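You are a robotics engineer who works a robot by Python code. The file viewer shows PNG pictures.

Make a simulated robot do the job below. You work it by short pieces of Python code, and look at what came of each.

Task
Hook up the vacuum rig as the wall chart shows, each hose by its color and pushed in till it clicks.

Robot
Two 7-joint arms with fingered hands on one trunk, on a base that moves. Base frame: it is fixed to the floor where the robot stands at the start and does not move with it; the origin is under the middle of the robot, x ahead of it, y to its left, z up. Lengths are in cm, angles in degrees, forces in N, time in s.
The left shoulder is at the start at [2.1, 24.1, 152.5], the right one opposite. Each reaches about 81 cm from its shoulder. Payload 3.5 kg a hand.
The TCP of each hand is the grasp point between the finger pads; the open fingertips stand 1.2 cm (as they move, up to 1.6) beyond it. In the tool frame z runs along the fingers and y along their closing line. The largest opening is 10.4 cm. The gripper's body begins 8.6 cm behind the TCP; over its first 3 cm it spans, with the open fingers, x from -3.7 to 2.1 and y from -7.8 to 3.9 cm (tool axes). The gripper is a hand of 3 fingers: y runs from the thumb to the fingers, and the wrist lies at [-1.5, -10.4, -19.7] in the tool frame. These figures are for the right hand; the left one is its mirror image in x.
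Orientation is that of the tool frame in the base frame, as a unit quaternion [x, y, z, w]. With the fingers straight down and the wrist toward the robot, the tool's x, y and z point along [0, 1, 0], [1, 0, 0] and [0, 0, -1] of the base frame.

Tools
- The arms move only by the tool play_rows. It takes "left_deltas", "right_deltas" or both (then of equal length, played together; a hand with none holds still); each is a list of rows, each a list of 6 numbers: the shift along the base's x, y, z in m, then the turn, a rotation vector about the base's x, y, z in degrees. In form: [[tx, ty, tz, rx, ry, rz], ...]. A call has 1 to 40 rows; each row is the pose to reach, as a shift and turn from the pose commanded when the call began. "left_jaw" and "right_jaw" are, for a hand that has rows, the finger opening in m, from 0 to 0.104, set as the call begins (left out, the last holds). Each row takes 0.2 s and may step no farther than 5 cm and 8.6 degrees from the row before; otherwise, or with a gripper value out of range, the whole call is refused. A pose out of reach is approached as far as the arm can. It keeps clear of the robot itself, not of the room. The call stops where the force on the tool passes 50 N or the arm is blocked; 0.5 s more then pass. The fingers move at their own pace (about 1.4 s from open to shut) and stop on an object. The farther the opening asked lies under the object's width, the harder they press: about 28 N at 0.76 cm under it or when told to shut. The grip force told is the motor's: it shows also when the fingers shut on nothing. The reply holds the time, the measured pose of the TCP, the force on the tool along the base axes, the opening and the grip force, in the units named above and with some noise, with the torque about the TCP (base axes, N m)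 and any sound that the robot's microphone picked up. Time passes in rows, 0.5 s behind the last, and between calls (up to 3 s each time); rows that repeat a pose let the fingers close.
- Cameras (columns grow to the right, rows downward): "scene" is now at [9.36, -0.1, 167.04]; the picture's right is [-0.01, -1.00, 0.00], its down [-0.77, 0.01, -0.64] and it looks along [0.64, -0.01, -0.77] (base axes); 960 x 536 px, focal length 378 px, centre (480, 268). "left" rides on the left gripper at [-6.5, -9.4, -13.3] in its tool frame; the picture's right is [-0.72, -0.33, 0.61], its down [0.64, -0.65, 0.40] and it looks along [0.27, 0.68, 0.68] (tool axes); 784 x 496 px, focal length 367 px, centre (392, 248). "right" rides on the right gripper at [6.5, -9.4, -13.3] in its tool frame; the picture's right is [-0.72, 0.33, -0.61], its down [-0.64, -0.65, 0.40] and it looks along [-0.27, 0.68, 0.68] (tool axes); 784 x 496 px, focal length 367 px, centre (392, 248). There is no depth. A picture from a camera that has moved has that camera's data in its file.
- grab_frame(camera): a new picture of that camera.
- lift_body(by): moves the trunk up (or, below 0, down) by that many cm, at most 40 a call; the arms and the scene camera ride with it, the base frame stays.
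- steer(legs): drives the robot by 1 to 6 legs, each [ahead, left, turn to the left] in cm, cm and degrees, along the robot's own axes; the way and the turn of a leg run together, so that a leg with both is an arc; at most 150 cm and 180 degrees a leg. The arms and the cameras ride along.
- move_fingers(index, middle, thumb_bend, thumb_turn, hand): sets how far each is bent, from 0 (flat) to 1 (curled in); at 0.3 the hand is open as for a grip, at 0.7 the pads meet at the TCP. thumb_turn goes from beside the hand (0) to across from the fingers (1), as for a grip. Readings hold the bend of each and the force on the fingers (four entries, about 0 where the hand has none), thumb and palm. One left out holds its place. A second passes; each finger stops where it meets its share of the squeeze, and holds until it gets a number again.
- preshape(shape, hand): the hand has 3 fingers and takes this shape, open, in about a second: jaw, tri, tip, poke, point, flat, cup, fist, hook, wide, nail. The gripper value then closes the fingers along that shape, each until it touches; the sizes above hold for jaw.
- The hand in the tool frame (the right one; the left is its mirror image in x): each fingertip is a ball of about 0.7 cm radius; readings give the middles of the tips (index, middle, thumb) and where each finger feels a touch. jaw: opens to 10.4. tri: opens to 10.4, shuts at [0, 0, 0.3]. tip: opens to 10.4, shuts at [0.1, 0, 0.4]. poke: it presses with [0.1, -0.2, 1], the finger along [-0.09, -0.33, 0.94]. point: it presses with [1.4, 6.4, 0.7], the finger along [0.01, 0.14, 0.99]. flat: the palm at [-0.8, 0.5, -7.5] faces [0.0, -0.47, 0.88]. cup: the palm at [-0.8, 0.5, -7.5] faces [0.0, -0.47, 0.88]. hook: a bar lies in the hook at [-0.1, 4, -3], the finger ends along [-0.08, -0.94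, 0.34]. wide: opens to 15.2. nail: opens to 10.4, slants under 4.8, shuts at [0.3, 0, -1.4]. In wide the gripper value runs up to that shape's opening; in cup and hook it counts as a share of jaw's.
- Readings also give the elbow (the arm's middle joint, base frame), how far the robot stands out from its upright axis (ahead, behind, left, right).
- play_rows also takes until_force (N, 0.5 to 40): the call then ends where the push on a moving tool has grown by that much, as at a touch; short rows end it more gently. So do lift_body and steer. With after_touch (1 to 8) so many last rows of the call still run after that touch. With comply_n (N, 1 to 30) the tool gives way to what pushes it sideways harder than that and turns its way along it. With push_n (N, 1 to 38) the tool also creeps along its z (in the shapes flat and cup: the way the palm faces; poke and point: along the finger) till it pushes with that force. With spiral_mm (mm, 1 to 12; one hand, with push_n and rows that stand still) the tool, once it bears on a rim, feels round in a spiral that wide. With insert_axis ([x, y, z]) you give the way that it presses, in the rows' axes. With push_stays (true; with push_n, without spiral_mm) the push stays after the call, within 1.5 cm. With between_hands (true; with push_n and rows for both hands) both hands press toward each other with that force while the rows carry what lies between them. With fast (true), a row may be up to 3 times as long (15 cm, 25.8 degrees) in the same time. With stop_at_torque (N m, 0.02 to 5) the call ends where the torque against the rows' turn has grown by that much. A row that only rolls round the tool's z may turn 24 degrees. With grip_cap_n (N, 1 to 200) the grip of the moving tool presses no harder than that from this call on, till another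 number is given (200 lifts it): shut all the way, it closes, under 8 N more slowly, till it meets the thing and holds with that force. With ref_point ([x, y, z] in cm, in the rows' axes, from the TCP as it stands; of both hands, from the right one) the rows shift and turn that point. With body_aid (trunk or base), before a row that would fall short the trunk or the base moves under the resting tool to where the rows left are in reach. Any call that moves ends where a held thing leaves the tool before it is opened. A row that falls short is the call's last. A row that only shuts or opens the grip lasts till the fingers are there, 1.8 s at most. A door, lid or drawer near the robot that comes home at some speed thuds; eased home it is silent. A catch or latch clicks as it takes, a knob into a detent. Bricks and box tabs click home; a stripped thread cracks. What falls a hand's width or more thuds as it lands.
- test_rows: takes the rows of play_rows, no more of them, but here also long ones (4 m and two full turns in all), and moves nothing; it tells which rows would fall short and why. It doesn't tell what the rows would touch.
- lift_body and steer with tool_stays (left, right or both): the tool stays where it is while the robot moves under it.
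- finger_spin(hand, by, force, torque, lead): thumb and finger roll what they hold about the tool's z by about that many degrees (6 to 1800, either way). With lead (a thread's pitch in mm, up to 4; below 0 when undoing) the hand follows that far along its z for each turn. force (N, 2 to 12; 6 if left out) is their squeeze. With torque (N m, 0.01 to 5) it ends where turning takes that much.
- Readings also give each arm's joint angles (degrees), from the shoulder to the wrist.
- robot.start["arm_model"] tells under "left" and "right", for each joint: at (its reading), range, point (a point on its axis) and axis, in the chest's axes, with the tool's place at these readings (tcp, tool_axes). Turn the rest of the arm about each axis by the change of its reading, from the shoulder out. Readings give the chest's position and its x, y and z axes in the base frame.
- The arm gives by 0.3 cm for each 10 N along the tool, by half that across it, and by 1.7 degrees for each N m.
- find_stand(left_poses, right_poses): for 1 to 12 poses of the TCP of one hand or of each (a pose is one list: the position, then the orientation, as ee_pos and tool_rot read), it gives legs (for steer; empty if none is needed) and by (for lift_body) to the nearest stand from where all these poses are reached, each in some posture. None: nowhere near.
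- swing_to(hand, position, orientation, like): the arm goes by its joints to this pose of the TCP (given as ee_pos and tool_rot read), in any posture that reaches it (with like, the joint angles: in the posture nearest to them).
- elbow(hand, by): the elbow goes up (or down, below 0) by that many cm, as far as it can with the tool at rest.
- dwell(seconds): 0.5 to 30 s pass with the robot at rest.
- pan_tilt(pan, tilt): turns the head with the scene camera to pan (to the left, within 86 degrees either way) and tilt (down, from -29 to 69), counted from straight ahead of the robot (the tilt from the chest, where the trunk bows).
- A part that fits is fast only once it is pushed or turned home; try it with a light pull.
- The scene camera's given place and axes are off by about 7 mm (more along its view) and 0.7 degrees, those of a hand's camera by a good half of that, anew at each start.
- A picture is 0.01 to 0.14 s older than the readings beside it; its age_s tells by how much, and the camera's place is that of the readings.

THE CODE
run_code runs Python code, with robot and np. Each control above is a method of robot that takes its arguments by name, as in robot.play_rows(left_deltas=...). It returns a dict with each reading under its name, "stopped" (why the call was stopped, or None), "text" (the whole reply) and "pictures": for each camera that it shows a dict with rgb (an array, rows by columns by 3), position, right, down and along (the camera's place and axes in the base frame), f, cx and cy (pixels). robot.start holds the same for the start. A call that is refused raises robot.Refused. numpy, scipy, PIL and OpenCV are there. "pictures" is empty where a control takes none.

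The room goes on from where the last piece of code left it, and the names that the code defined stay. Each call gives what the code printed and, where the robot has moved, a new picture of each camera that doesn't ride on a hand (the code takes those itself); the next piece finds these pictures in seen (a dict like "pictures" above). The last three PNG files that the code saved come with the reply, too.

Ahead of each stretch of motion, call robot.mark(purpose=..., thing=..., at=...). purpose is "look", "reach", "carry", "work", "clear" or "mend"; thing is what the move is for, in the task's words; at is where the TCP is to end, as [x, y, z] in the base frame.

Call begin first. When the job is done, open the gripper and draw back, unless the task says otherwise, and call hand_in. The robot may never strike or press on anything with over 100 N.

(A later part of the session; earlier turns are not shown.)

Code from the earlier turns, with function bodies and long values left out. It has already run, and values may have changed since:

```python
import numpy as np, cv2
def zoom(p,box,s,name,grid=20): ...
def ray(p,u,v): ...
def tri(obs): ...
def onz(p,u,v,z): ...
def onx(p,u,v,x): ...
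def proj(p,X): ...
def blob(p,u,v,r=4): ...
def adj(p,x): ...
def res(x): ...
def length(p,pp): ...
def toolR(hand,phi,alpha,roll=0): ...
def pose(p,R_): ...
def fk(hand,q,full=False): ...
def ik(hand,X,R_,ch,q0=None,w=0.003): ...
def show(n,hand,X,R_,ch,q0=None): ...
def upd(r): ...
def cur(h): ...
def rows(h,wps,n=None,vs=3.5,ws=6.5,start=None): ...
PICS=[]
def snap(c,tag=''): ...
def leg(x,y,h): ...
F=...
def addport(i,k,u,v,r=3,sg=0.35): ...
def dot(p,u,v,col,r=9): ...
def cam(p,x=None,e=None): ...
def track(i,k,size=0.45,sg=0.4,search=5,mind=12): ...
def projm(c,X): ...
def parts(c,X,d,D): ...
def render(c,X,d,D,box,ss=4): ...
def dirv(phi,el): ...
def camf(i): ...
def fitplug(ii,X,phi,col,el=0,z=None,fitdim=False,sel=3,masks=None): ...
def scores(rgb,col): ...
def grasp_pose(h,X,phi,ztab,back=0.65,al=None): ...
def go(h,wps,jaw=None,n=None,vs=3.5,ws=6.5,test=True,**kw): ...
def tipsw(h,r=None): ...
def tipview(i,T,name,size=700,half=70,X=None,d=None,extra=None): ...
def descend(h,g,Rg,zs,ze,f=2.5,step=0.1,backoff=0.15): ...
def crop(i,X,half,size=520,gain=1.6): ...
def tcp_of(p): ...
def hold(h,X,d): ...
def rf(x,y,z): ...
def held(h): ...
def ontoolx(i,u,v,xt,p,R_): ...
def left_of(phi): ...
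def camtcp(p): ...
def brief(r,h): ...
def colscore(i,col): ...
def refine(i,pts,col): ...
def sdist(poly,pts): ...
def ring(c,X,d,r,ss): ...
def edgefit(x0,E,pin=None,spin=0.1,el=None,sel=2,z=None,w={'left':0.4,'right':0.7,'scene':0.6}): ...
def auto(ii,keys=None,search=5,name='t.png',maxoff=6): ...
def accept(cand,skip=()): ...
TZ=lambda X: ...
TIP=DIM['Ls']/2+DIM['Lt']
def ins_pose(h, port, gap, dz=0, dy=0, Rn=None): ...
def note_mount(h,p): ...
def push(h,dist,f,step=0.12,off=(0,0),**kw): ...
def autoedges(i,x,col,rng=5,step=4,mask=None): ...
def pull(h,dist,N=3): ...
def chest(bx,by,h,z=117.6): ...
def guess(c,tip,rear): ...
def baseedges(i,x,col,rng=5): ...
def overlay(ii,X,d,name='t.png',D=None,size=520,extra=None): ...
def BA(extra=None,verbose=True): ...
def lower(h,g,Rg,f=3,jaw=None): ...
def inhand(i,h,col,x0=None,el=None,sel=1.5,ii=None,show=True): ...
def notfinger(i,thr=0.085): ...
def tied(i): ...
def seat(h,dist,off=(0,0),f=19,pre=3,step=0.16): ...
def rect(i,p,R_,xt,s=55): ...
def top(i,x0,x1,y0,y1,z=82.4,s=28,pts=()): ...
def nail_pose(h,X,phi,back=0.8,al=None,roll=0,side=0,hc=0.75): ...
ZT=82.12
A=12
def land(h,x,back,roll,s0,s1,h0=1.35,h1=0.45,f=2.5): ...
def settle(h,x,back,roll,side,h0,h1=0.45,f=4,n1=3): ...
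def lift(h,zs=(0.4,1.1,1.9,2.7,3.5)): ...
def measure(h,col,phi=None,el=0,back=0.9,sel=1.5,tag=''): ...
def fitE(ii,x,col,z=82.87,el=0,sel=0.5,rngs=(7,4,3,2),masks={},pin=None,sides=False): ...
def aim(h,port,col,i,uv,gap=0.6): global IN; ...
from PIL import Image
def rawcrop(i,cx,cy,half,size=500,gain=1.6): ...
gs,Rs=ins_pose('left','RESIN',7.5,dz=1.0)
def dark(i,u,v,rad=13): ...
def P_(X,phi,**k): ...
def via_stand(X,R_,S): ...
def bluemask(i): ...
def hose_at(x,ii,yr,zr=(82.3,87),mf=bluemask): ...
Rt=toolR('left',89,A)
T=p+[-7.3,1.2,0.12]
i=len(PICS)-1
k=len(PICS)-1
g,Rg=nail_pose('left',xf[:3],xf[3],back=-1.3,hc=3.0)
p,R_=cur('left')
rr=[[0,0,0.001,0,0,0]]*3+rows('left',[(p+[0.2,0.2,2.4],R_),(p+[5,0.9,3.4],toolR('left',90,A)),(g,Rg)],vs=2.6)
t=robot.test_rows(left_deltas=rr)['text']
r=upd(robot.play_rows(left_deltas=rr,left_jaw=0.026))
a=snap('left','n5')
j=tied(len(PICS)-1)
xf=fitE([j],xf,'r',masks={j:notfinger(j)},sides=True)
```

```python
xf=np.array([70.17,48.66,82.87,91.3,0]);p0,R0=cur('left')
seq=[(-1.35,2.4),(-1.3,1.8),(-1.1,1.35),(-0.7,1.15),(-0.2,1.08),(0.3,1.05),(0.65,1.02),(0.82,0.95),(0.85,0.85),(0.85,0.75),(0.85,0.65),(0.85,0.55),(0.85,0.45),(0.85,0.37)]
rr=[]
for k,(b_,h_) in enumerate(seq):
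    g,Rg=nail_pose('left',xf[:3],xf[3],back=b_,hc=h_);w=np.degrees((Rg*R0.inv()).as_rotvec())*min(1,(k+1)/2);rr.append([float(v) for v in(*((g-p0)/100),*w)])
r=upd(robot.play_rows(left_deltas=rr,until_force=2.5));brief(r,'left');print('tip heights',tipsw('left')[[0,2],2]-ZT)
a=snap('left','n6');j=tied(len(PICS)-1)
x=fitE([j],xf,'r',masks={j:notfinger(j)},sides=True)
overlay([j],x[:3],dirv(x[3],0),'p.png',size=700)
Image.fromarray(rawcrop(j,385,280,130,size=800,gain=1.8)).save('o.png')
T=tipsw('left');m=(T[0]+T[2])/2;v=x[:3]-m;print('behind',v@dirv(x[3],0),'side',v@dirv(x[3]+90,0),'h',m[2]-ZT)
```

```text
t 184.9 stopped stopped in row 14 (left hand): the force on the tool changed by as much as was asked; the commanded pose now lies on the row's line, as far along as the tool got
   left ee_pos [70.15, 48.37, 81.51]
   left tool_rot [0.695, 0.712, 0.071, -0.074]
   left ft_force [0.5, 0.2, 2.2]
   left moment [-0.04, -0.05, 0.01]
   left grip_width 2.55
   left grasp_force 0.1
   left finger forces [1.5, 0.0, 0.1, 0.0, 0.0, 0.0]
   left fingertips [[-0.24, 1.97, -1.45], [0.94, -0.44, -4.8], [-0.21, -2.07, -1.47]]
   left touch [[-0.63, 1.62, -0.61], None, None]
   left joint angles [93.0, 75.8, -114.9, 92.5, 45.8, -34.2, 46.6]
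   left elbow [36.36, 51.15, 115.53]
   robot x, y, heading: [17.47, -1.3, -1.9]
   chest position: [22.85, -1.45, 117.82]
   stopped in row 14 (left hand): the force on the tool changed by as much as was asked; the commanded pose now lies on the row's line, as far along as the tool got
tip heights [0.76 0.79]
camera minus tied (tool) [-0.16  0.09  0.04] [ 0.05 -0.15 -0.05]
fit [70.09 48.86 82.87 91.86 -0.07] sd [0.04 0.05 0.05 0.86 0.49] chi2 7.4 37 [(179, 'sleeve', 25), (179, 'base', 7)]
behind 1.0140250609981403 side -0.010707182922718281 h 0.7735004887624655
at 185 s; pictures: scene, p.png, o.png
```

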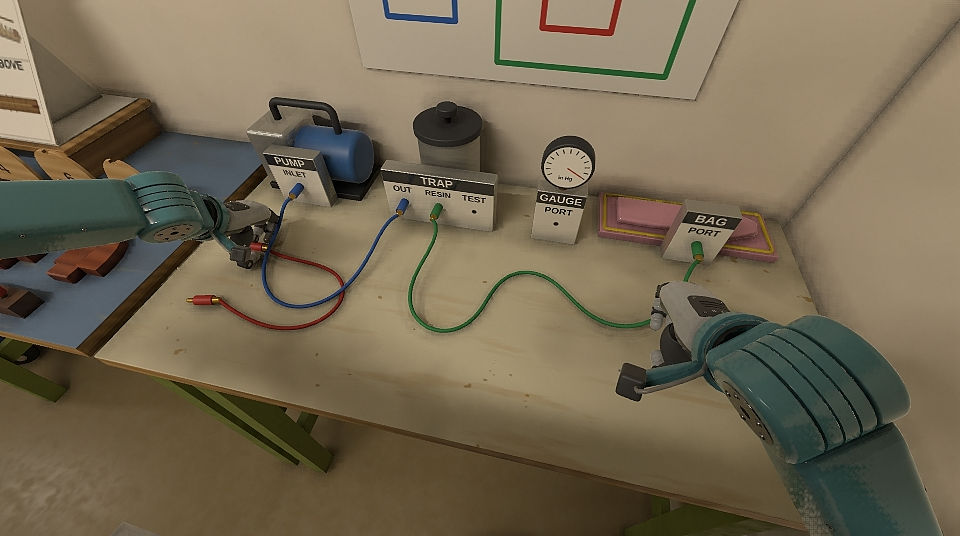

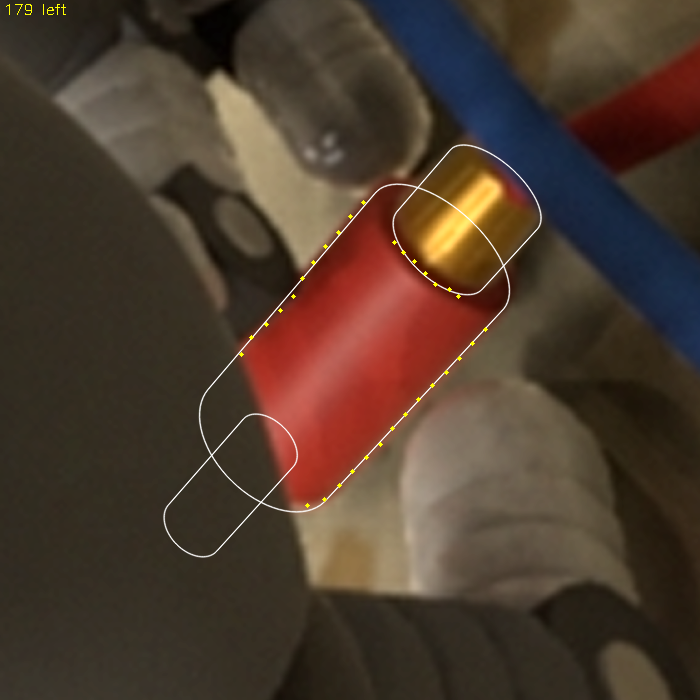

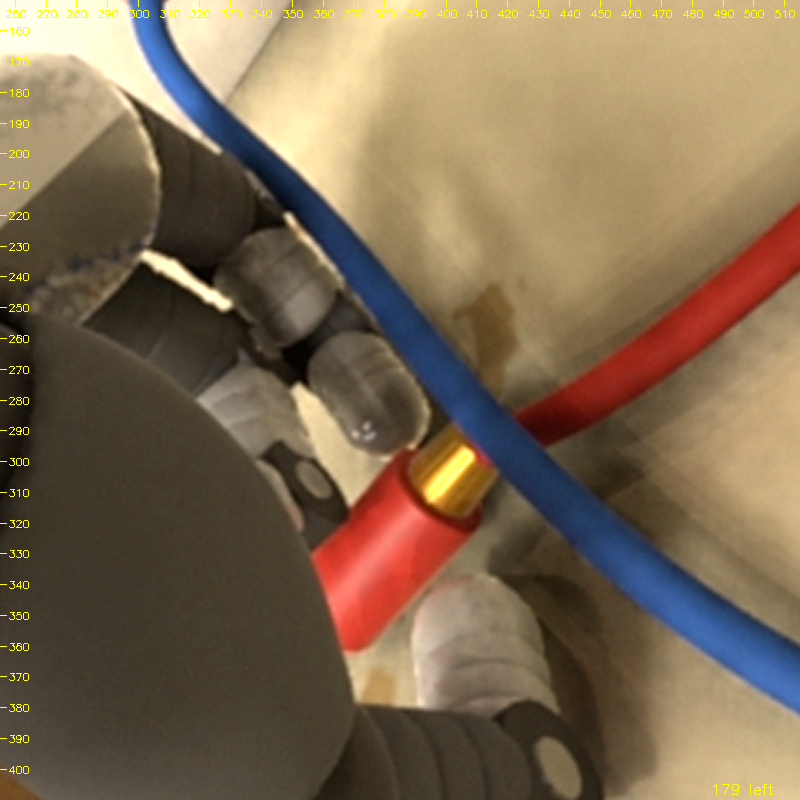

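```python
r=upd(robot.play_rows(left_deltas=[[0,0,0,0,0,0]]*4,left_jaw=0.0,grip_cap_n=5,push_n=2,insert_axis=[0,0,-1]));brief(r,'left')
assert r['left_grip_width']>0.8 and r['left_touch'][2] is not None
robot.mark(purpose='carry',thing='far plug of the red hose to GAUGE PORT',at=[73.0,-2.3,86.0])
r=upd(robot.play_rows(left_deltas=[[0,0,0.004,0,0,0],[-0.001,0.002,0.011,0,0,0],[-0.005,0.006,0.018,0,0,0],[-0.012,0.010,0.024,0,0,0],[-0.02,0.013,0.028,0,0,0]]));brief(r,'left')
x,IN,j=measure('left','r',phi=91,sel=3)
```

```text
t 186.6 stopped None
   left ee_pos [70.14, 48.38, 81.49]
   left tool_rot [0.695, 0.712, 0.071, -0.074]
   left ft_force [-0.5, 0.5, 2.8]
   left moment [-0.01, -0.03, 0.01]
   left grip_width 1.08
   left grasp_force 5.0
   left finger forces [6.3, 0.0, 0.0, 0.1, 5.2, 0.0]
   left fingertips [[-0.3, 1.13, -1.4], [0.9, -0.4, -5.51], [-0.27, -1.53, -1.47]]
   left touch [[-0.42, 0.8, -1.24], None, [-0.29, -0.89, -1.39]]
   left joint angles [93.0, 75.8, -114.9, 92.4, 45.8, -34.1, 46.7]
   left elbow [36.36, 51.15, 115.53]
   robot x, y, heading: [17.47, -1.3, -1.9]
   chest position: [22.84, -1.45, 117.82]
t 188.0 stopped None
   left ee_pos [68.19, 49.58, 84.24]
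   left tool_rot [0.695, 0.712, 0.071, -0.074]
   left ft_force [-0.8, 0.4, -0.5]
   left moment [0.02, 0.0, -0.02]
   left grip_width 1.04
   left grasp_force 2.8
   left finger forces [4.8, 0.0, 0.1, 0.0, 4.6, 0.1]
   left fingertips [[-0.27, 1.2, -1.28], [0.91, -0.27, -5.37], [-0.27, -1.53, -1.47]]
   left touch [[-0.28, 0.74, -1.37], None, [-0.36, -0.94, -1.45]]
   left joint angles [96.1, 82.4, -113.4, 97.8, 49.4, -37.0, 40.0]
   left elbow [33.4, 51.64, 115.91]
   robot x, y, heading: [17.47, -1.29, -1.9]
   chest position: [22.83, -1.43, 117.82]
camera minus tied (tool) [ 0.02 -0.1   0.12] [ 0.03 -0.12 -0.05]
fit [68.02 50.09 85.48 93.86  0.13] sd [0.06 0.07 0.07 1.65 2.04] chi2 16.2 27 [(181, 'sleeve', 14), (181, 'base', 6)]
pin off axis (tool) [-0.02 -0.02  0.07] pin behind middle 1.12
in hand (array([ 0.76, -0.16, -1.11]), array([ 0.98, -0.04,  0.2 ]))
at 188 s; pictures: scene, o.png
```

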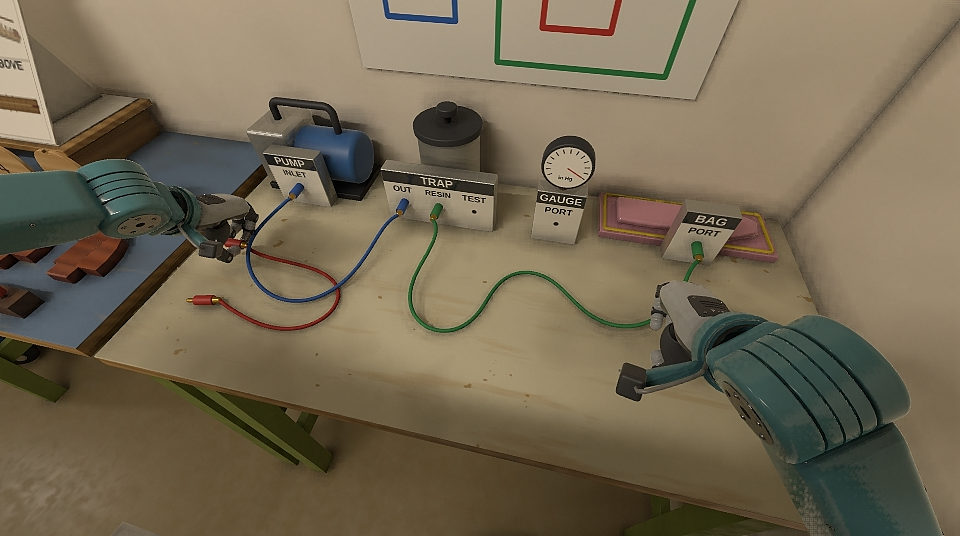

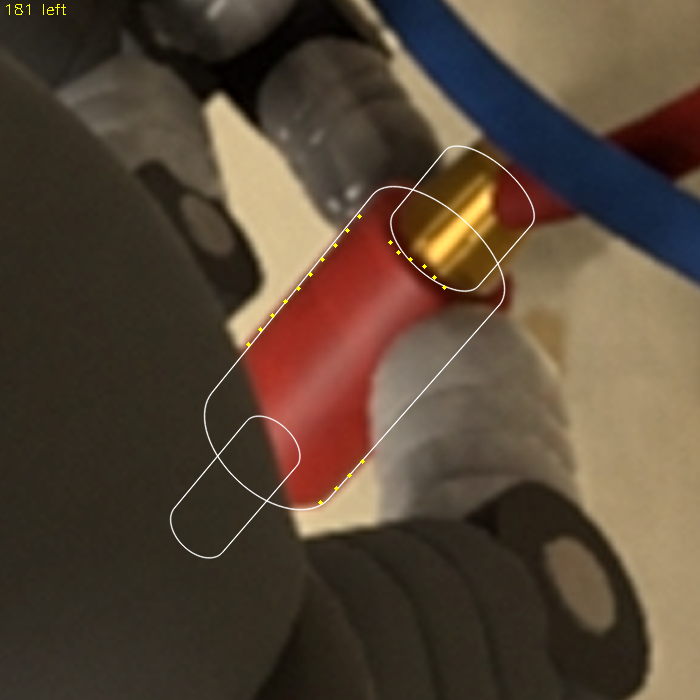

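```python
wps=[(np.array((61.5,48.5,87.0)),toolR('left',78,A)),(np.array((54.5,42,89.5)),toolR('left',45,A)),(np.array((53,31,94)),toolR('left',5,A))]
t=robot.test_rows(left_deltas=rows('left',wps+[(np.array((55,15,103)),toolR('left',0,A))]))['text'];print(t[:400])
r=go('left',wps,jaw=0.0,grip_cap_n=9,vs=3.0)
a=snap('left','n7');b=snap('right','n7');Image.fromarray(np.hstack([a['rgb'],b['rgb']])).save('o.png')
```

```text
every row is in reach
left fingertips at the last pose, as now bent (base frame): [[54.4, 13.8, 104.1], [54.7, 15.3, 108.4], [54.4, 16.5, 104.3]]
t 192.1 stopped None
   left ee_pos [52.96, 30.89, 94.07]
   left tool_rot [0.993, 0.043, 0.106, -0.004]
   left ft_force [0.8, -0.1, 0.1]
   left moment [-0.02, -0.01, -0.02]
   left grip_width 1.04
   left grasp_force 3.5
   left finger forces [4.5, 0.1, 0.0, 0.0, 4.6, 0.0]
   left fingertips [[-0.27, 1.2, -1.28], [0.75, -0.32, -5.53], [-0.27, -1.53, -1.47]]
   left touch [[-0.32, 0.71, -1.41], None, [-0.3, -0.9, -1.45]]
   left joint angles [101.0, 99.8, -100.7, 128.4, 112.9, -55.2, -68.8]
   left elbow [24.4, 52.92, 116.95]
   robot x, y, heading: [17.47, -1.3, -1.9]
   chest position: [22.87, -1.36, 117.94]
at 192 s; pictures: scene, o.png
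```

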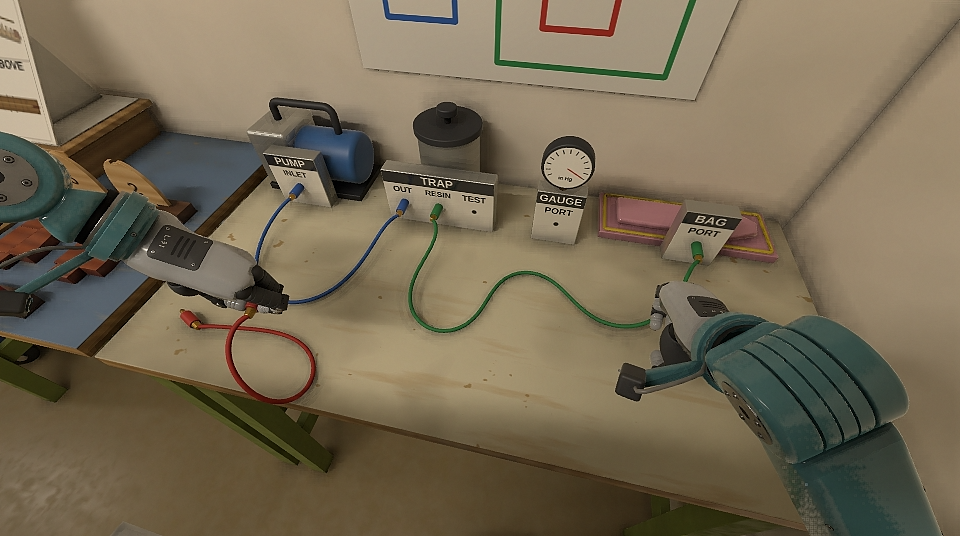

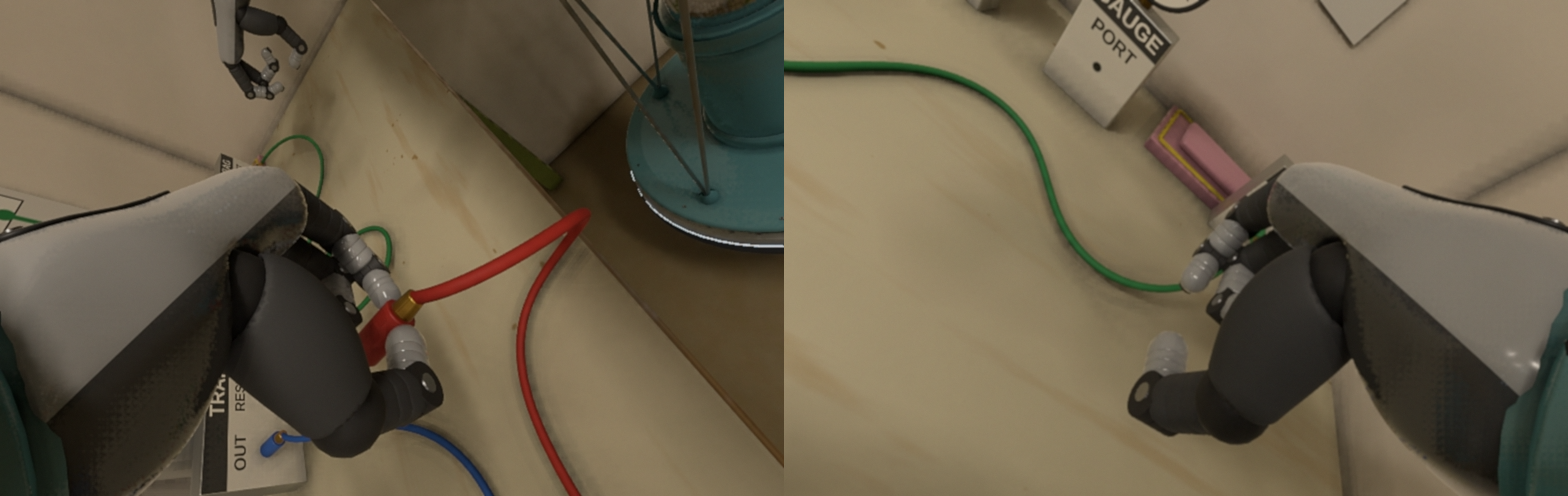

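```python
wps=[(np.array((54,17,101.5)),toolR('left',0,A)),(np.array((57,4,101.5)),toolR('left',0,A))]
r=go('left',wps,vs=3.0)
a=snap('left','n8');b=snap('right','n8');Image.fromarray(np.hstack([a['rgb'],b['rgb']])).save('o.png')
```

```text
t 195.3 stopped None
   left ee_pos [57.02, 4.12, 101.48]
   left tool_rot [0.995, 0.003, 0.104, 0.001]
   left ft_force [0.9, -0.1, -0.8]
   left moment [-0.02, 0.0, -0.03]
   left grip_width 1.04
   left grasp_force 4.1
   left finger forces [4.5, 0.0, 0.0, 0.0, 4.6, 0.0]
   left fingertips [[-0.27, 1.2, -1.28], [0.75, -0.32, -5.53], [-0.27, -1.53, -1.47]]
   left touch [[-0.28, 0.66, -1.48], None, [-0.26, -1.0, -1.37]]
   left joint angles [108.5, 47.3, -93.7, 129.6, 89.6, -50.4, -6.8]
   left elbow [48.43, 41.95, 121.39]
   robot x, y, heading: [17.47, -1.3, -1.9]
   chest position: [22.83, -1.29, 117.92]
at 196 s; pictures: scene, o.png
```

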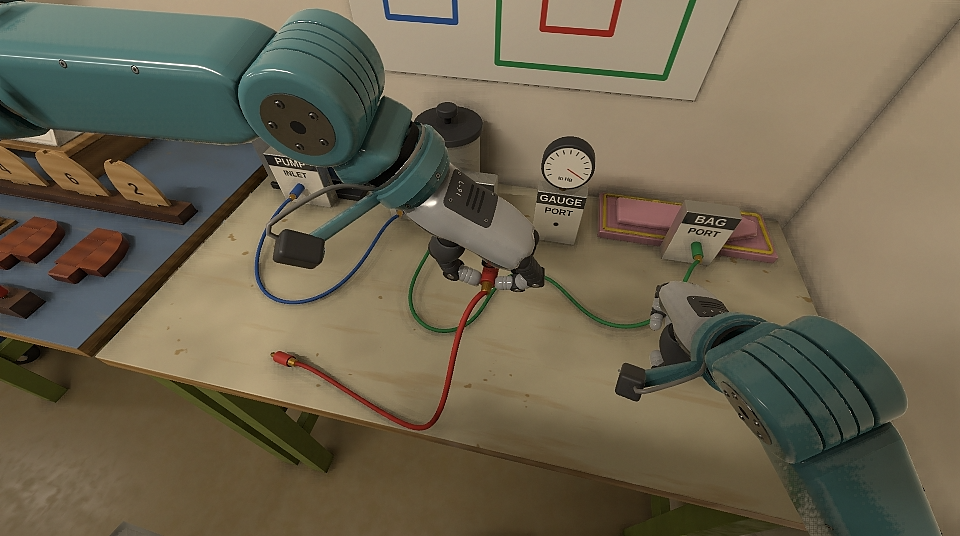

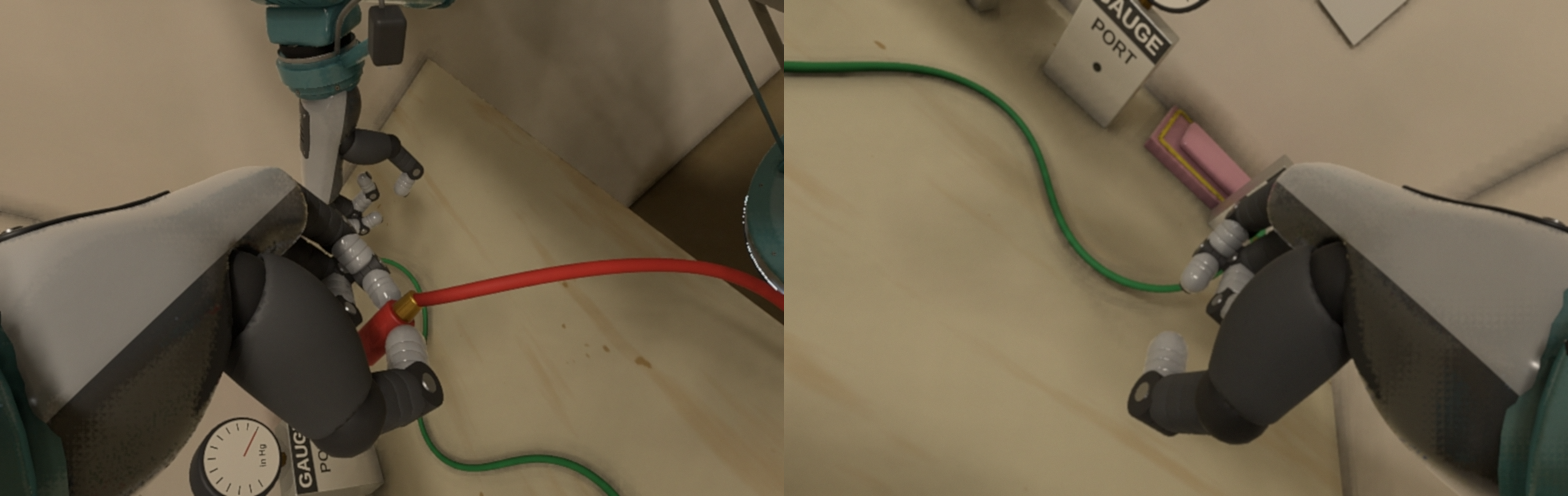

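```python
print(guess(camf(len(PICS)-1) if False else cam(seen['scene'],None,None),(272,354),(296,363)))
IN=(np.array([0.72,-0.17,-1.13]),np.array([0.98,-0.01,0.2]))
gs,Rs=ins_pose('left','GAUGE',7.5,dz=1.0);print(gs)
r=go('left',[(np.array((67,-0.8,97)),toolR('left',0,A)),(gs,Rs)],vs=3.0)
a=snap('left','n9');i=len(PICS)-1;b=snap('right','n9');s=snap('scene','n9');print(i,proj(camf(i),F['GAUGE']));Image.fromarray(np.hstack([a['rgb'],b['rgb']])).save('o.png')
```

```text
Traceback (most recent call last):
  File "code125", line 1, in <module>
    print(guess(camf(len(PICS)-1) if False else cam(seen['scene'],None,None),(272,354),(296,363)))
                                                ~~~^^^^^^^^^^^^^^^^^^^^^^^^^
  File "code10", line 19, in cam
    x=CAL[p['cam']] if x is None else x
          ~^^^^^^^
KeyError: 'cam'
at 196 s; pictures: none, as the robot has not moved
```

```python
s=snap('scene','n8');print(guess(camf(len(PICS)-1),(272,354),(296,363)))
IN=(np.array([0.72,-0.17,-1.13]),np.array([0.98,-0.01,0.2]))
gs,Rs=ins_pose('left','GAUGE',7.5,dz=1.0);print(gs)
r=go('left',[(np.array((67,-0.8,97)),toolR('left',0,A)),(gs,Rs)],vs=3.0)
a=snap('left','n9');i=len(PICS)-1;b=snap('right','n9');s=snap('scene','n9');print(i,proj(camf(i),F['GAUGE']));Image.fromarray(np.hstack([a['rgb'],b['rgb']])).save('o.png')
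```

```text
[51.83 32.23 82.87 82.92  0.  ]
[72.92 -2.35 86.36]
t 198.4 stopped None
   left ee_pos [72.99, -2.44, 86.29]
   left tool_rot [0.995, -0.006, 0.103, 0.002]
   left ft_force [0.0, 0.6, 0.2]
   left moment [-0.04, -0.02, -0.01]
   left grip_width 0.98
   left grasp_force 4.2
   left finger forces [5.6, 0.0, 0.0, 0.0, 5.7, 0.0]
   left fingertips [[-0.27, 1.2, -1.28], [0.8, -0.34, -5.52], [-0.27, -1.53, -1.47]]
   left touch [[-0.34, 0.71, -1.38], None, [-0.27, -0.87, -1.41]]
   left joint angles [87.3, 21.8, -95.1, 78.1, 96.4, -42.2, -42.9]
   left elbow [54.26, 30.17, 111.47]
   robot x, y, heading: [17.47, -1.3, -1.9]
   chest position: [22.82, -1.27, 117.92]
187 [295.74 450.62]
at 198 s; pictures: scene, o.png
```

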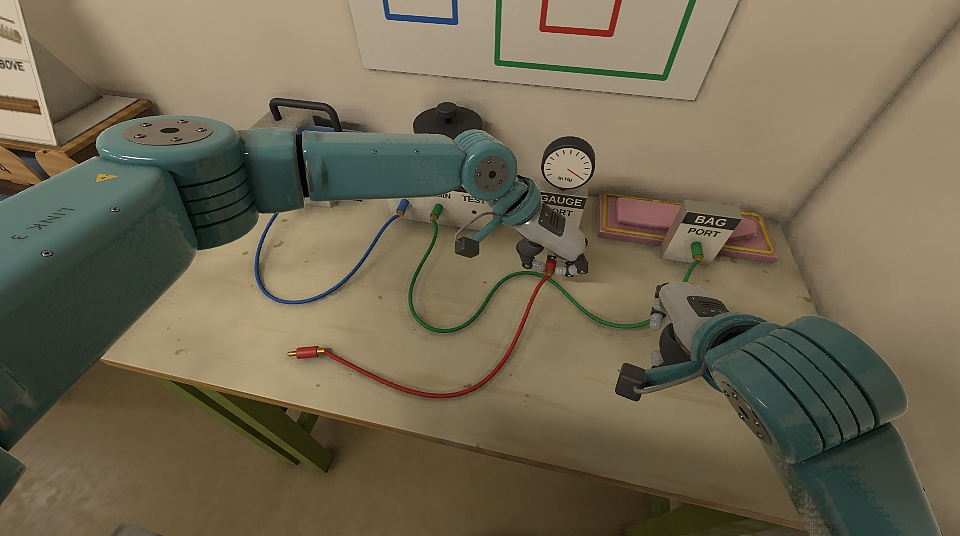

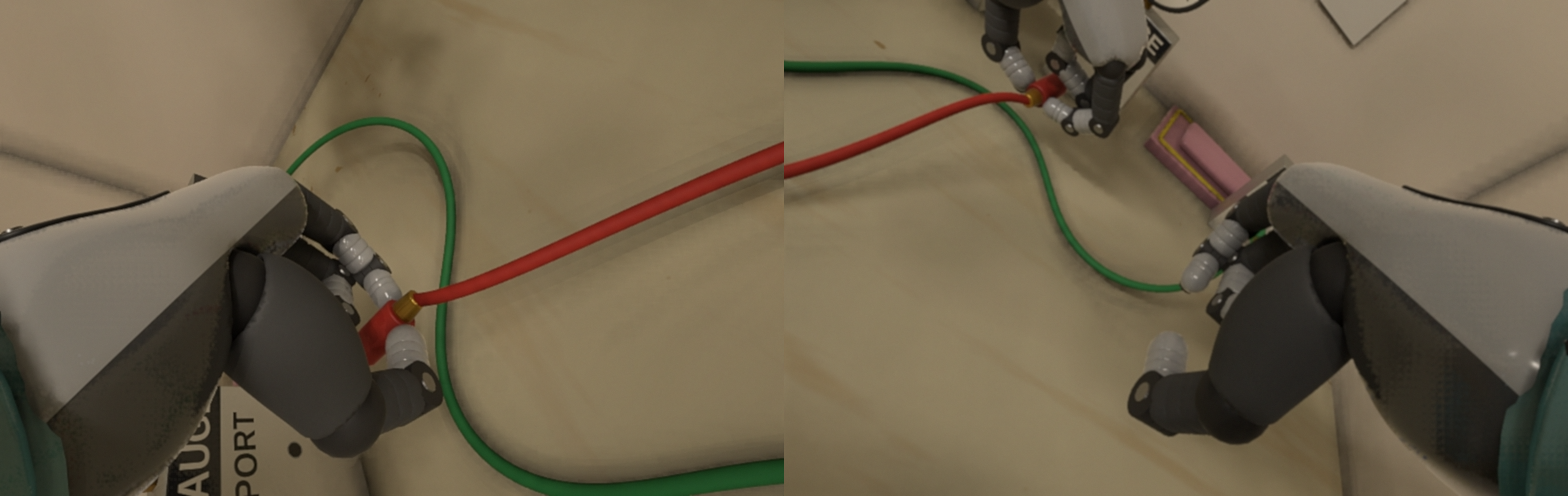

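```python
uv=dark(187,295,450);print(uv)
j=tied(187);x,I=inhand(j,'left','r',sel=3);print(x,I)
print('port seen',onx(camf(j),*uv,F['GAUGE'][0]),onx(camf(187),*uv,F['GAUGE'][0]),F['GAUGE'])
uv2=dark(185,1096-784,66,rad=10);print(uv2,PICS[185]['cam'],onx(camf(185),*uv2,F['GAUGE'][0]))
g,Rg=ins_pose('left','GAUGE',-2.5);print(robot.test_rows(left_deltas=rows('left',[(g,Rg)]))['text'][:300])
```

```text
(np.float64(294.56542780325793), np.float64(449.3520480784438))
camera minus tied (tool) [ 0.02  0.04 -0.05] [-0.01  0.08 -0.09]
fit [73.4  -2.23 87.63 -0.14  3.26] sd [0.07 0.06 0.07 1.31 1.61] chi2 5.9 30 [(190, 'sleeve', 16), (190, 'base', 7)]
pin off axis (tool) [-0.   -0.12  0.02] pin behind middle 0.99
[73.4  -2.23 87.63 -0.14  3.26] (array([ 0.67, -0.21, -1.22]), array([ 0.99, -0.01,  0.15]))
port seen [83.64 -2.11 86.64] [83.64 -2.2  86.67] [83.64 -2.13 86.61]
(np.float64(312.59742776108504), np.float64(66.65239673134705)) right [83.64 -2.13 86.53]
every row is in reach
left fingertips at the last pose, as now bent (base frame): [[82.3, -3.4, 86.5], [82.6, -1.9, 91.0], [82.3, -0.7, 86.7]]
at 198 s; pictures: scene, o.png
```

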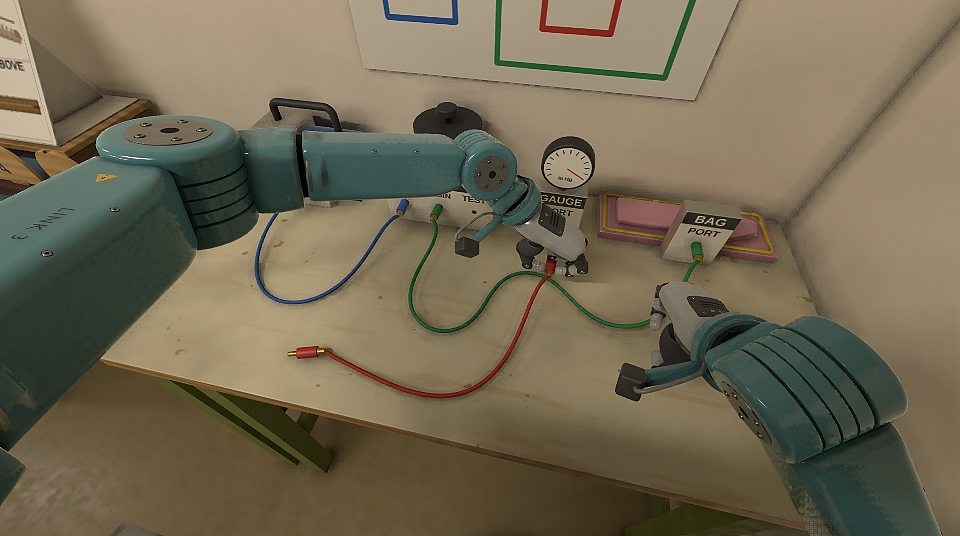

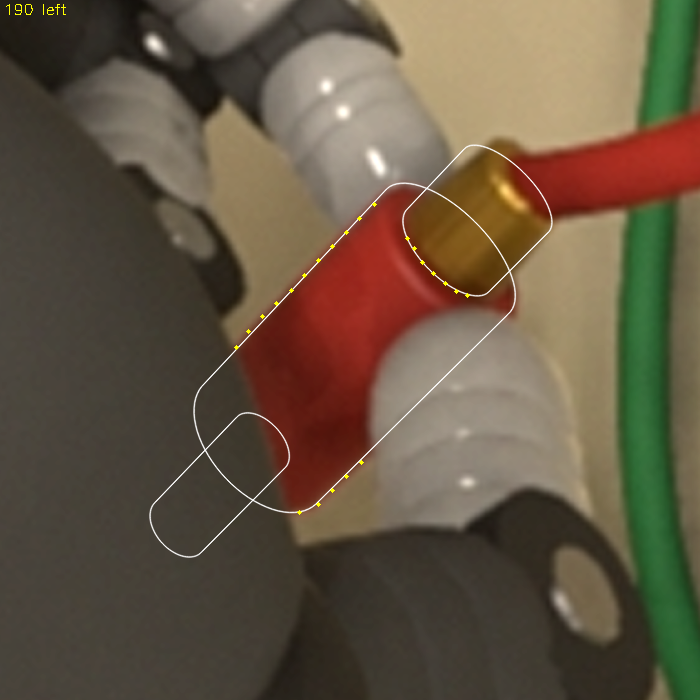

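```python
xa=fitE([188],x,'r',z=None,el=x[4],sel=5,masks={188:1.0+0*notfinger(188)}) if False else None
overlay([188,189],x[:3],dirv(*x[3:5]),'o.png',size=700)
Image.fromarray(np.hstack([rawcrop(180,385,325,70),rawcrop(187,385,325,70),rawcrop(158,385,325,70)])).save('p.png')
```

```text
at 198 s; pictures: o.png, p.png
```

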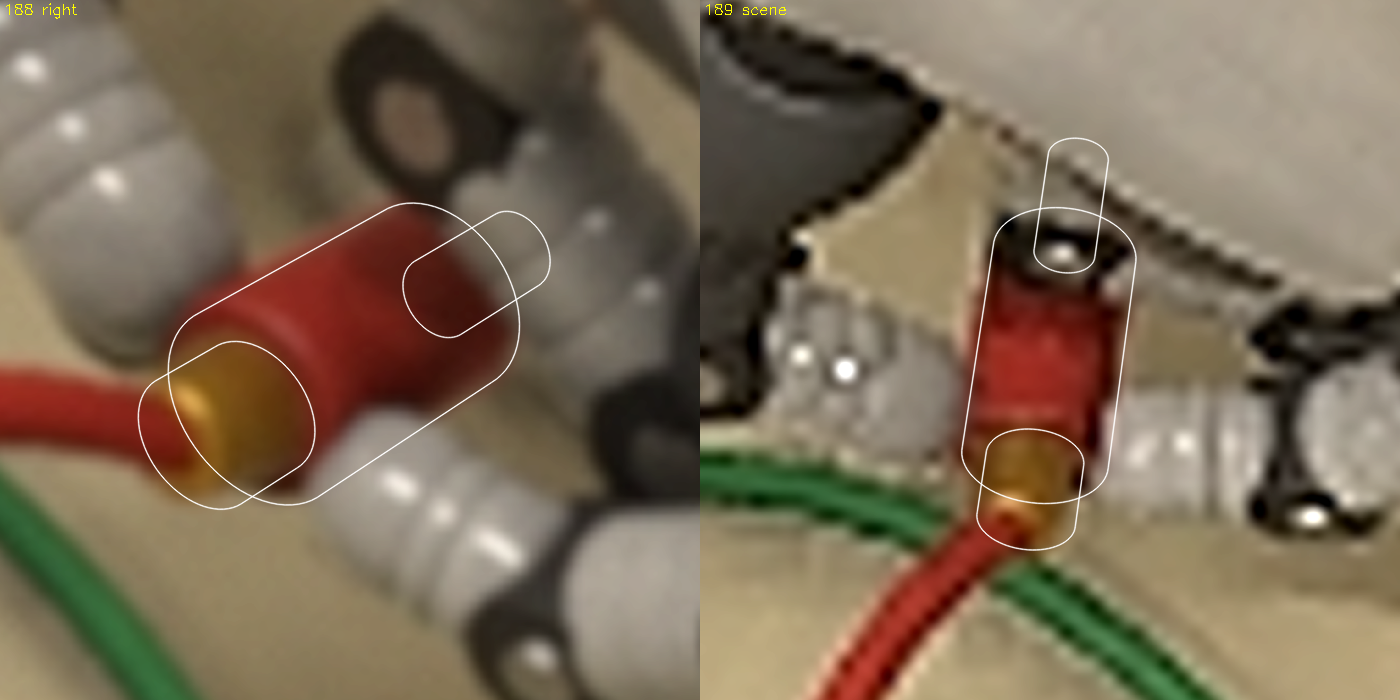

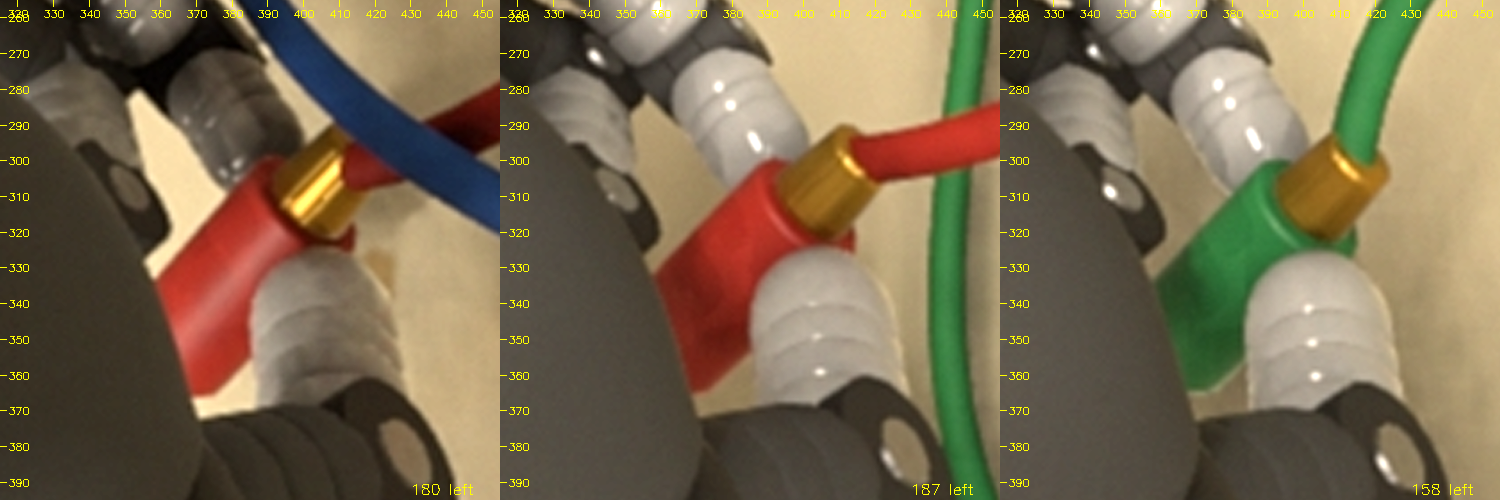

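```python
IN=(np.array([0.69,-0.2,-1.18]),np.array([0.984,-0.005,0.178]))
g,Rg=ins_pose('left','GAUGE',0.6,dy=0.0,dz=0.02);g2,_=ins_pose('left','GAUGE',3.0,dy=0.0,dz=0.1);print(g)
robot.mark(purpose='carry',thing='far plug of the red hose to GAUGE PORT',at=[float(v) for v in g])
r=go('left',[(g2,Rg),(g,Rg)],vs=1.6,until_force=4)
a=snap('left','n10');i=len(PICS)-1;b=snap('right','n10');j=tied(i);x,I=inhand(j,'left','r',sel=3,show=False);d=dirv(*x[3:5]);print(I,'tip',x[:3]+d*TIP)
X,d=held('left');print('held tip',X+d/np.linalg.norm(d)*TIP,'cmd-cur',g-cur('left')[0])
overlay([j,i+1],x[:3],dirv(*x[3:5]),'o.png',size=700,extra=[np.array(F['GAUGE'])])
```

```text
[79.83 -2.35 85.34]
t 201.6 stopped None
   left ee_pos [79.75, -2.33, 85.12]
   left tool_rot [0.996, 0.001, 0.087, 0.0]
   left ft_force [-0.7, 0.2, 0.2]
   left moment [-0.01, -0.02, -0.01]
   left grip_width 0.98
   left grasp_force 3.5
   left finger forces [5.5, 0.0, 0.0, 0.0, 5.5, 0.0]
   left fingertips [[-0.27, 1.2, -1.28], [0.8, -0.34, -5.52], [-0.27, -1.53, -1.47]]
   left touch [[-0.3, 0.72, -1.36], None, [-0.29, -0.99, -1.4]]
   left joint angles [84.4, 9.1, -87.9, 46.6, 107.9, -51.6, -65.2]
   left elbow [54.86, 23.4, 110.27]
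   robot x, y, heading: [17.47, -1.29, -1.9]
   chest position: [22.85, -1.36, 117.85]
camera minus tied (tool) [-0.12  0.05 -0.14] [-0.01 -0.12  0.13]
fit [80.17 -2.12 86.43 -0.22  0.57] sd [0.06 0.06 0.07 1.   1.24] chi2 4.6 31 [(193, 'sleeve', 17), (193, 'base', 7)]
pin off axis (tool) [-0.   -0.08  0.01] pin behind middle 0.95
(array([ 0.64, -0.21, -1.22]), array([0.99, 0.01, 0.16])) tip [82.91 -2.13 86.46]
held tip [82.96 -2.11 86.39] cmd-cur [ 0.08 -0.02  0.22]
at 202 s; pictures: scene, o.png
```

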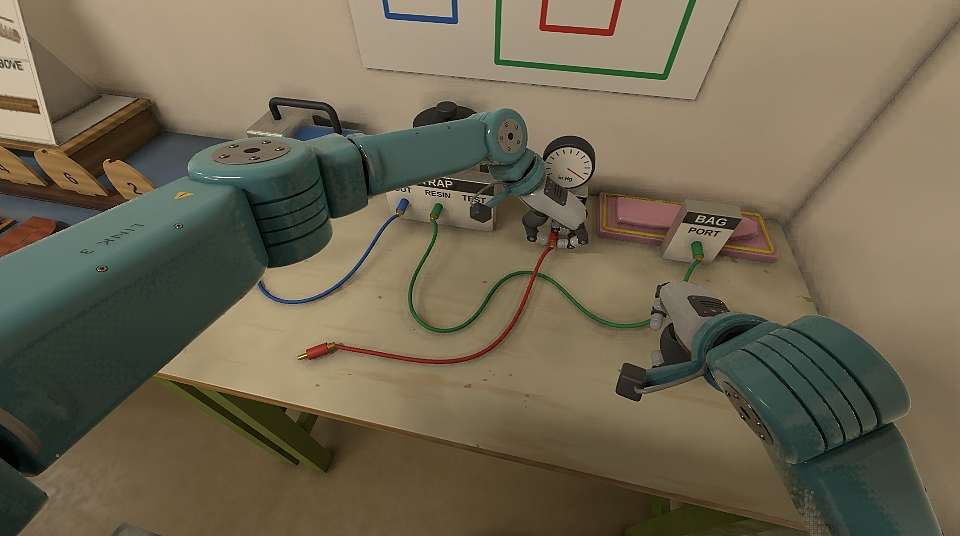

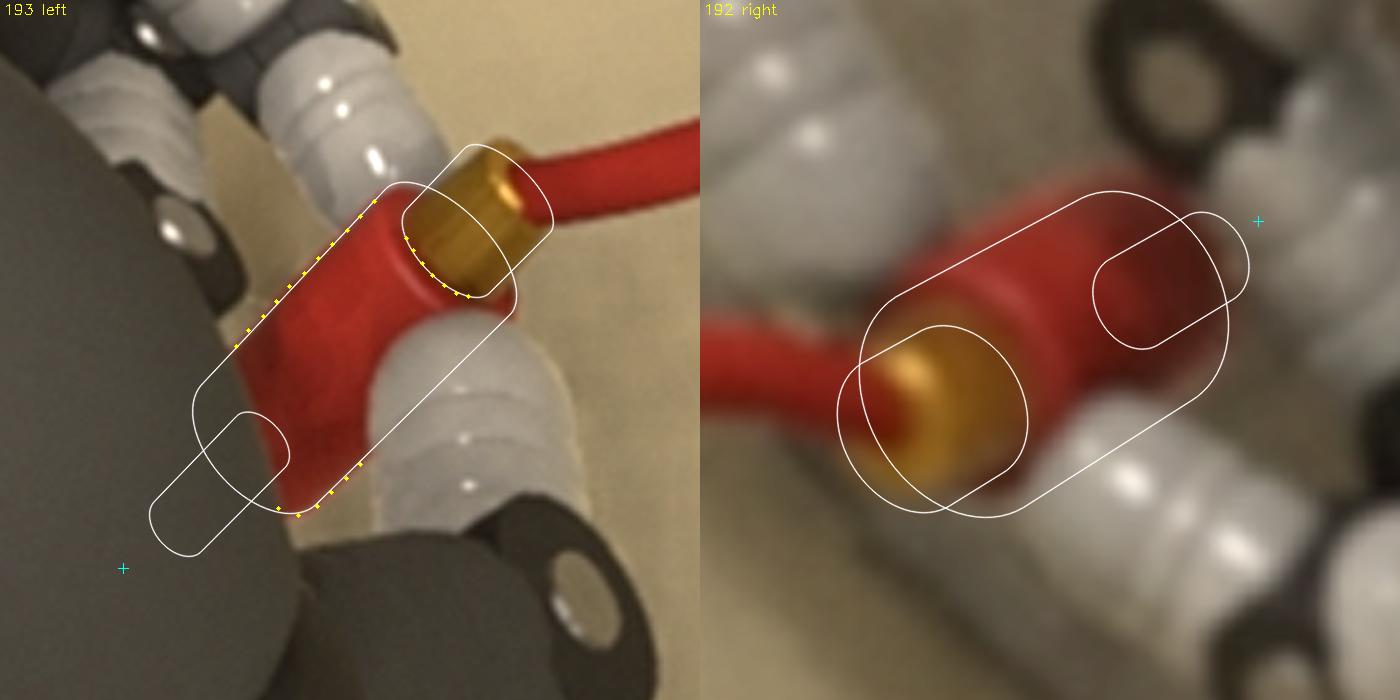

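```python
robot.mark(purpose='work',thing='push red plug into GAUGE PORT',at=[82.0,-2.35,85.3])
r=push('left',2.0,3.0,step=0.15,off=(0.0,0.03))
a=snap('left','n11');i=len(PICS)-1;b=snap('right','n11');j=tied(i);x,I=inhand(j,'left','r',sel=3,show=False);d=dirv(*x[3:5]);print(I,'tip',x[:3]+d*TIP)
overlay([j,i+1],x[:3],dirv(*x[3:5]),'o.png',size=700,extra=[np.array(F['GAUGE'])])
```

```text
t 204.3 stopped stopped in row 11 (left hand): the force on the tool changed by as much as was asked; the commanded pose now lies on the row's line, as far along as the tool got
   left ee_pos [80.94, -2.36, 85.24]
   left tool_rot [0.996, 0.002, 0.087, -0.001]
   left ft_force [0.6, -0.5, -0.2]
   left moment [-0.01, 0.05, -0.04]
   left grip_width 0.98
   left grasp_force 6.7
   left finger forces [7.1, 0.1, 0.0, 0.0, 6.4, 0.1]
   left fingertips [[-0.24, 1.14, -1.3], [0.83, -0.41, -5.77], [-0.4, -1.53, -1.39]]
   left touch [[-0.29, 0.75, -1.38], None, [-0.37, -0.82, -1.37]]
   left joint angles [84.3, 5.7, -86.0, 38.9, 109.0, -53.9, -69.8]
   left elbow [54.88, 21.68, 110.08]
   robot x, y, heading: [17.48, -1.3, -1.9]
   chest position: [22.86, -1.39, 117.85]
   stopped in row 11 (left hand): the force on the tool changed by as much as was asked; the commanded pose now lies on the row's line, as far along as the tool got
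camera minus tied (tool) [-0.09 -0.05 -0.12] [-0.08 -0.09  0.05]
fit [81.39 -2.21 86.46  0.54 -1.2 ] sd [0.06 0.06 0.07 0.96 1.2 ] chi2 5.1 29 [(196, 'sleeve', 16), (196, 'base', 6)]
pin off axis (tool) [-0.01 -0.11  0.05] pin behind middle 1.01
(array([ 0.65, -0.15, -1.12]), array([ 0.98, -0.01,  0.19])) tip [84.13 -2.18 86.4 ]
at 204 s; pictures: scene, o.png
```

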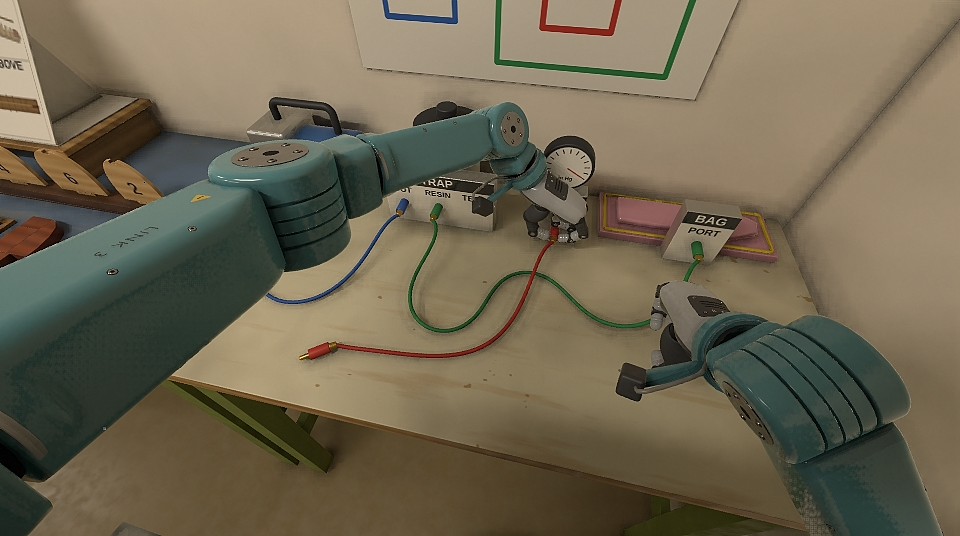

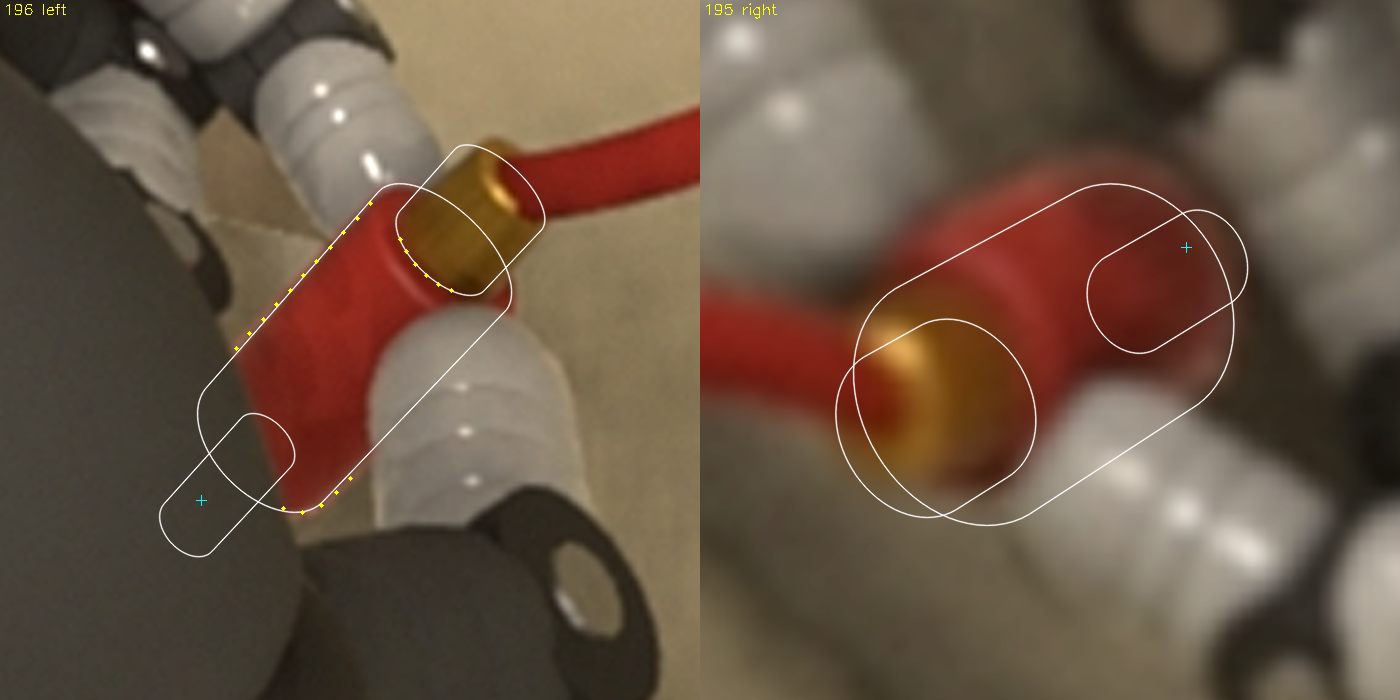

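```python
print(robot.test_rows(left_deltas=[[0.01,0,0,0,0,0],[0.021,0,0,0,0,0]])['text'][:200])
r=seat('left',2.0,off=(0.03,0.0),f=21)
a=snap('left','n12');i=len(PICS)-1;j=tied(i);x,I=inhand(j,'left','r',sel=3);d=dirv(*x[3:5]);print(I,'front',x[:3]+d*1.39)
```

```text
left hand would fall short: row 2 (row 2: the arm is stretched; short by 0.4 cm and 0.0 degrees; the last pose is in reach with the trunk moved by -10.0 cm; with body_aid the robot looks for a place f
t 207.8 stopped None
   left ee_pos [82.23, -2.47, 85.2]
   left tool_rot [0.996, -0.001, 0.088, 0.001]
   left ft_force [-17.9, 1.6, -0.7]
   left moment [-0.02, -0.27, 0.0]
   left grip_width 0.84
   left grasp_force 24.2
   left finger forces [22.1, 0.0, 0.0, 0.0, 23.6, 0.0]
   left fingertips [[-0.48, 0.99, -1.4], [0.83, -0.41, -5.77], [-0.51, -1.41, -1.54]]
   left touch [[-0.35, 0.61, -1.33], None, [-0.51, -0.9, -1.52]]
   left joint angles [84.5, -3.5, -82.2, 19.4, 111.8, -59.0, -81.4]
   left elbow [54.36, 17.22, 110.54]
   left hand out of reach, approached as far as the arm can: row 16 (row 16: the arm is stretched; short by 0.4 cm and 0.0 degrees)
   robot x, y, heading: [17.46, -1.29, -1.9]
   chest position: [22.73, -1.37, 117.79]
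   heard: snap
camera minus tied (tool) [-0.02  0.15 -0.03] [0.16 0.02 0.08]
fit [82.36 -2.2  86.54  3.67  0.72] sd [0.06 0.06 0.06 1.08 1.25] chi2 5.0 30 [(198, 'sleeve', 16), (198, 'base', 7)]
pin off axis (tool) [-0.   -0.07 -0.  ] pin behind middle 0.81
(array([ 0.36, -0.27, -1.3 ]), array([ 0.98, -0.07,  0.16])) front [83.75 -2.11 86.56]
at 208 s; pictures: scene, o.png
```

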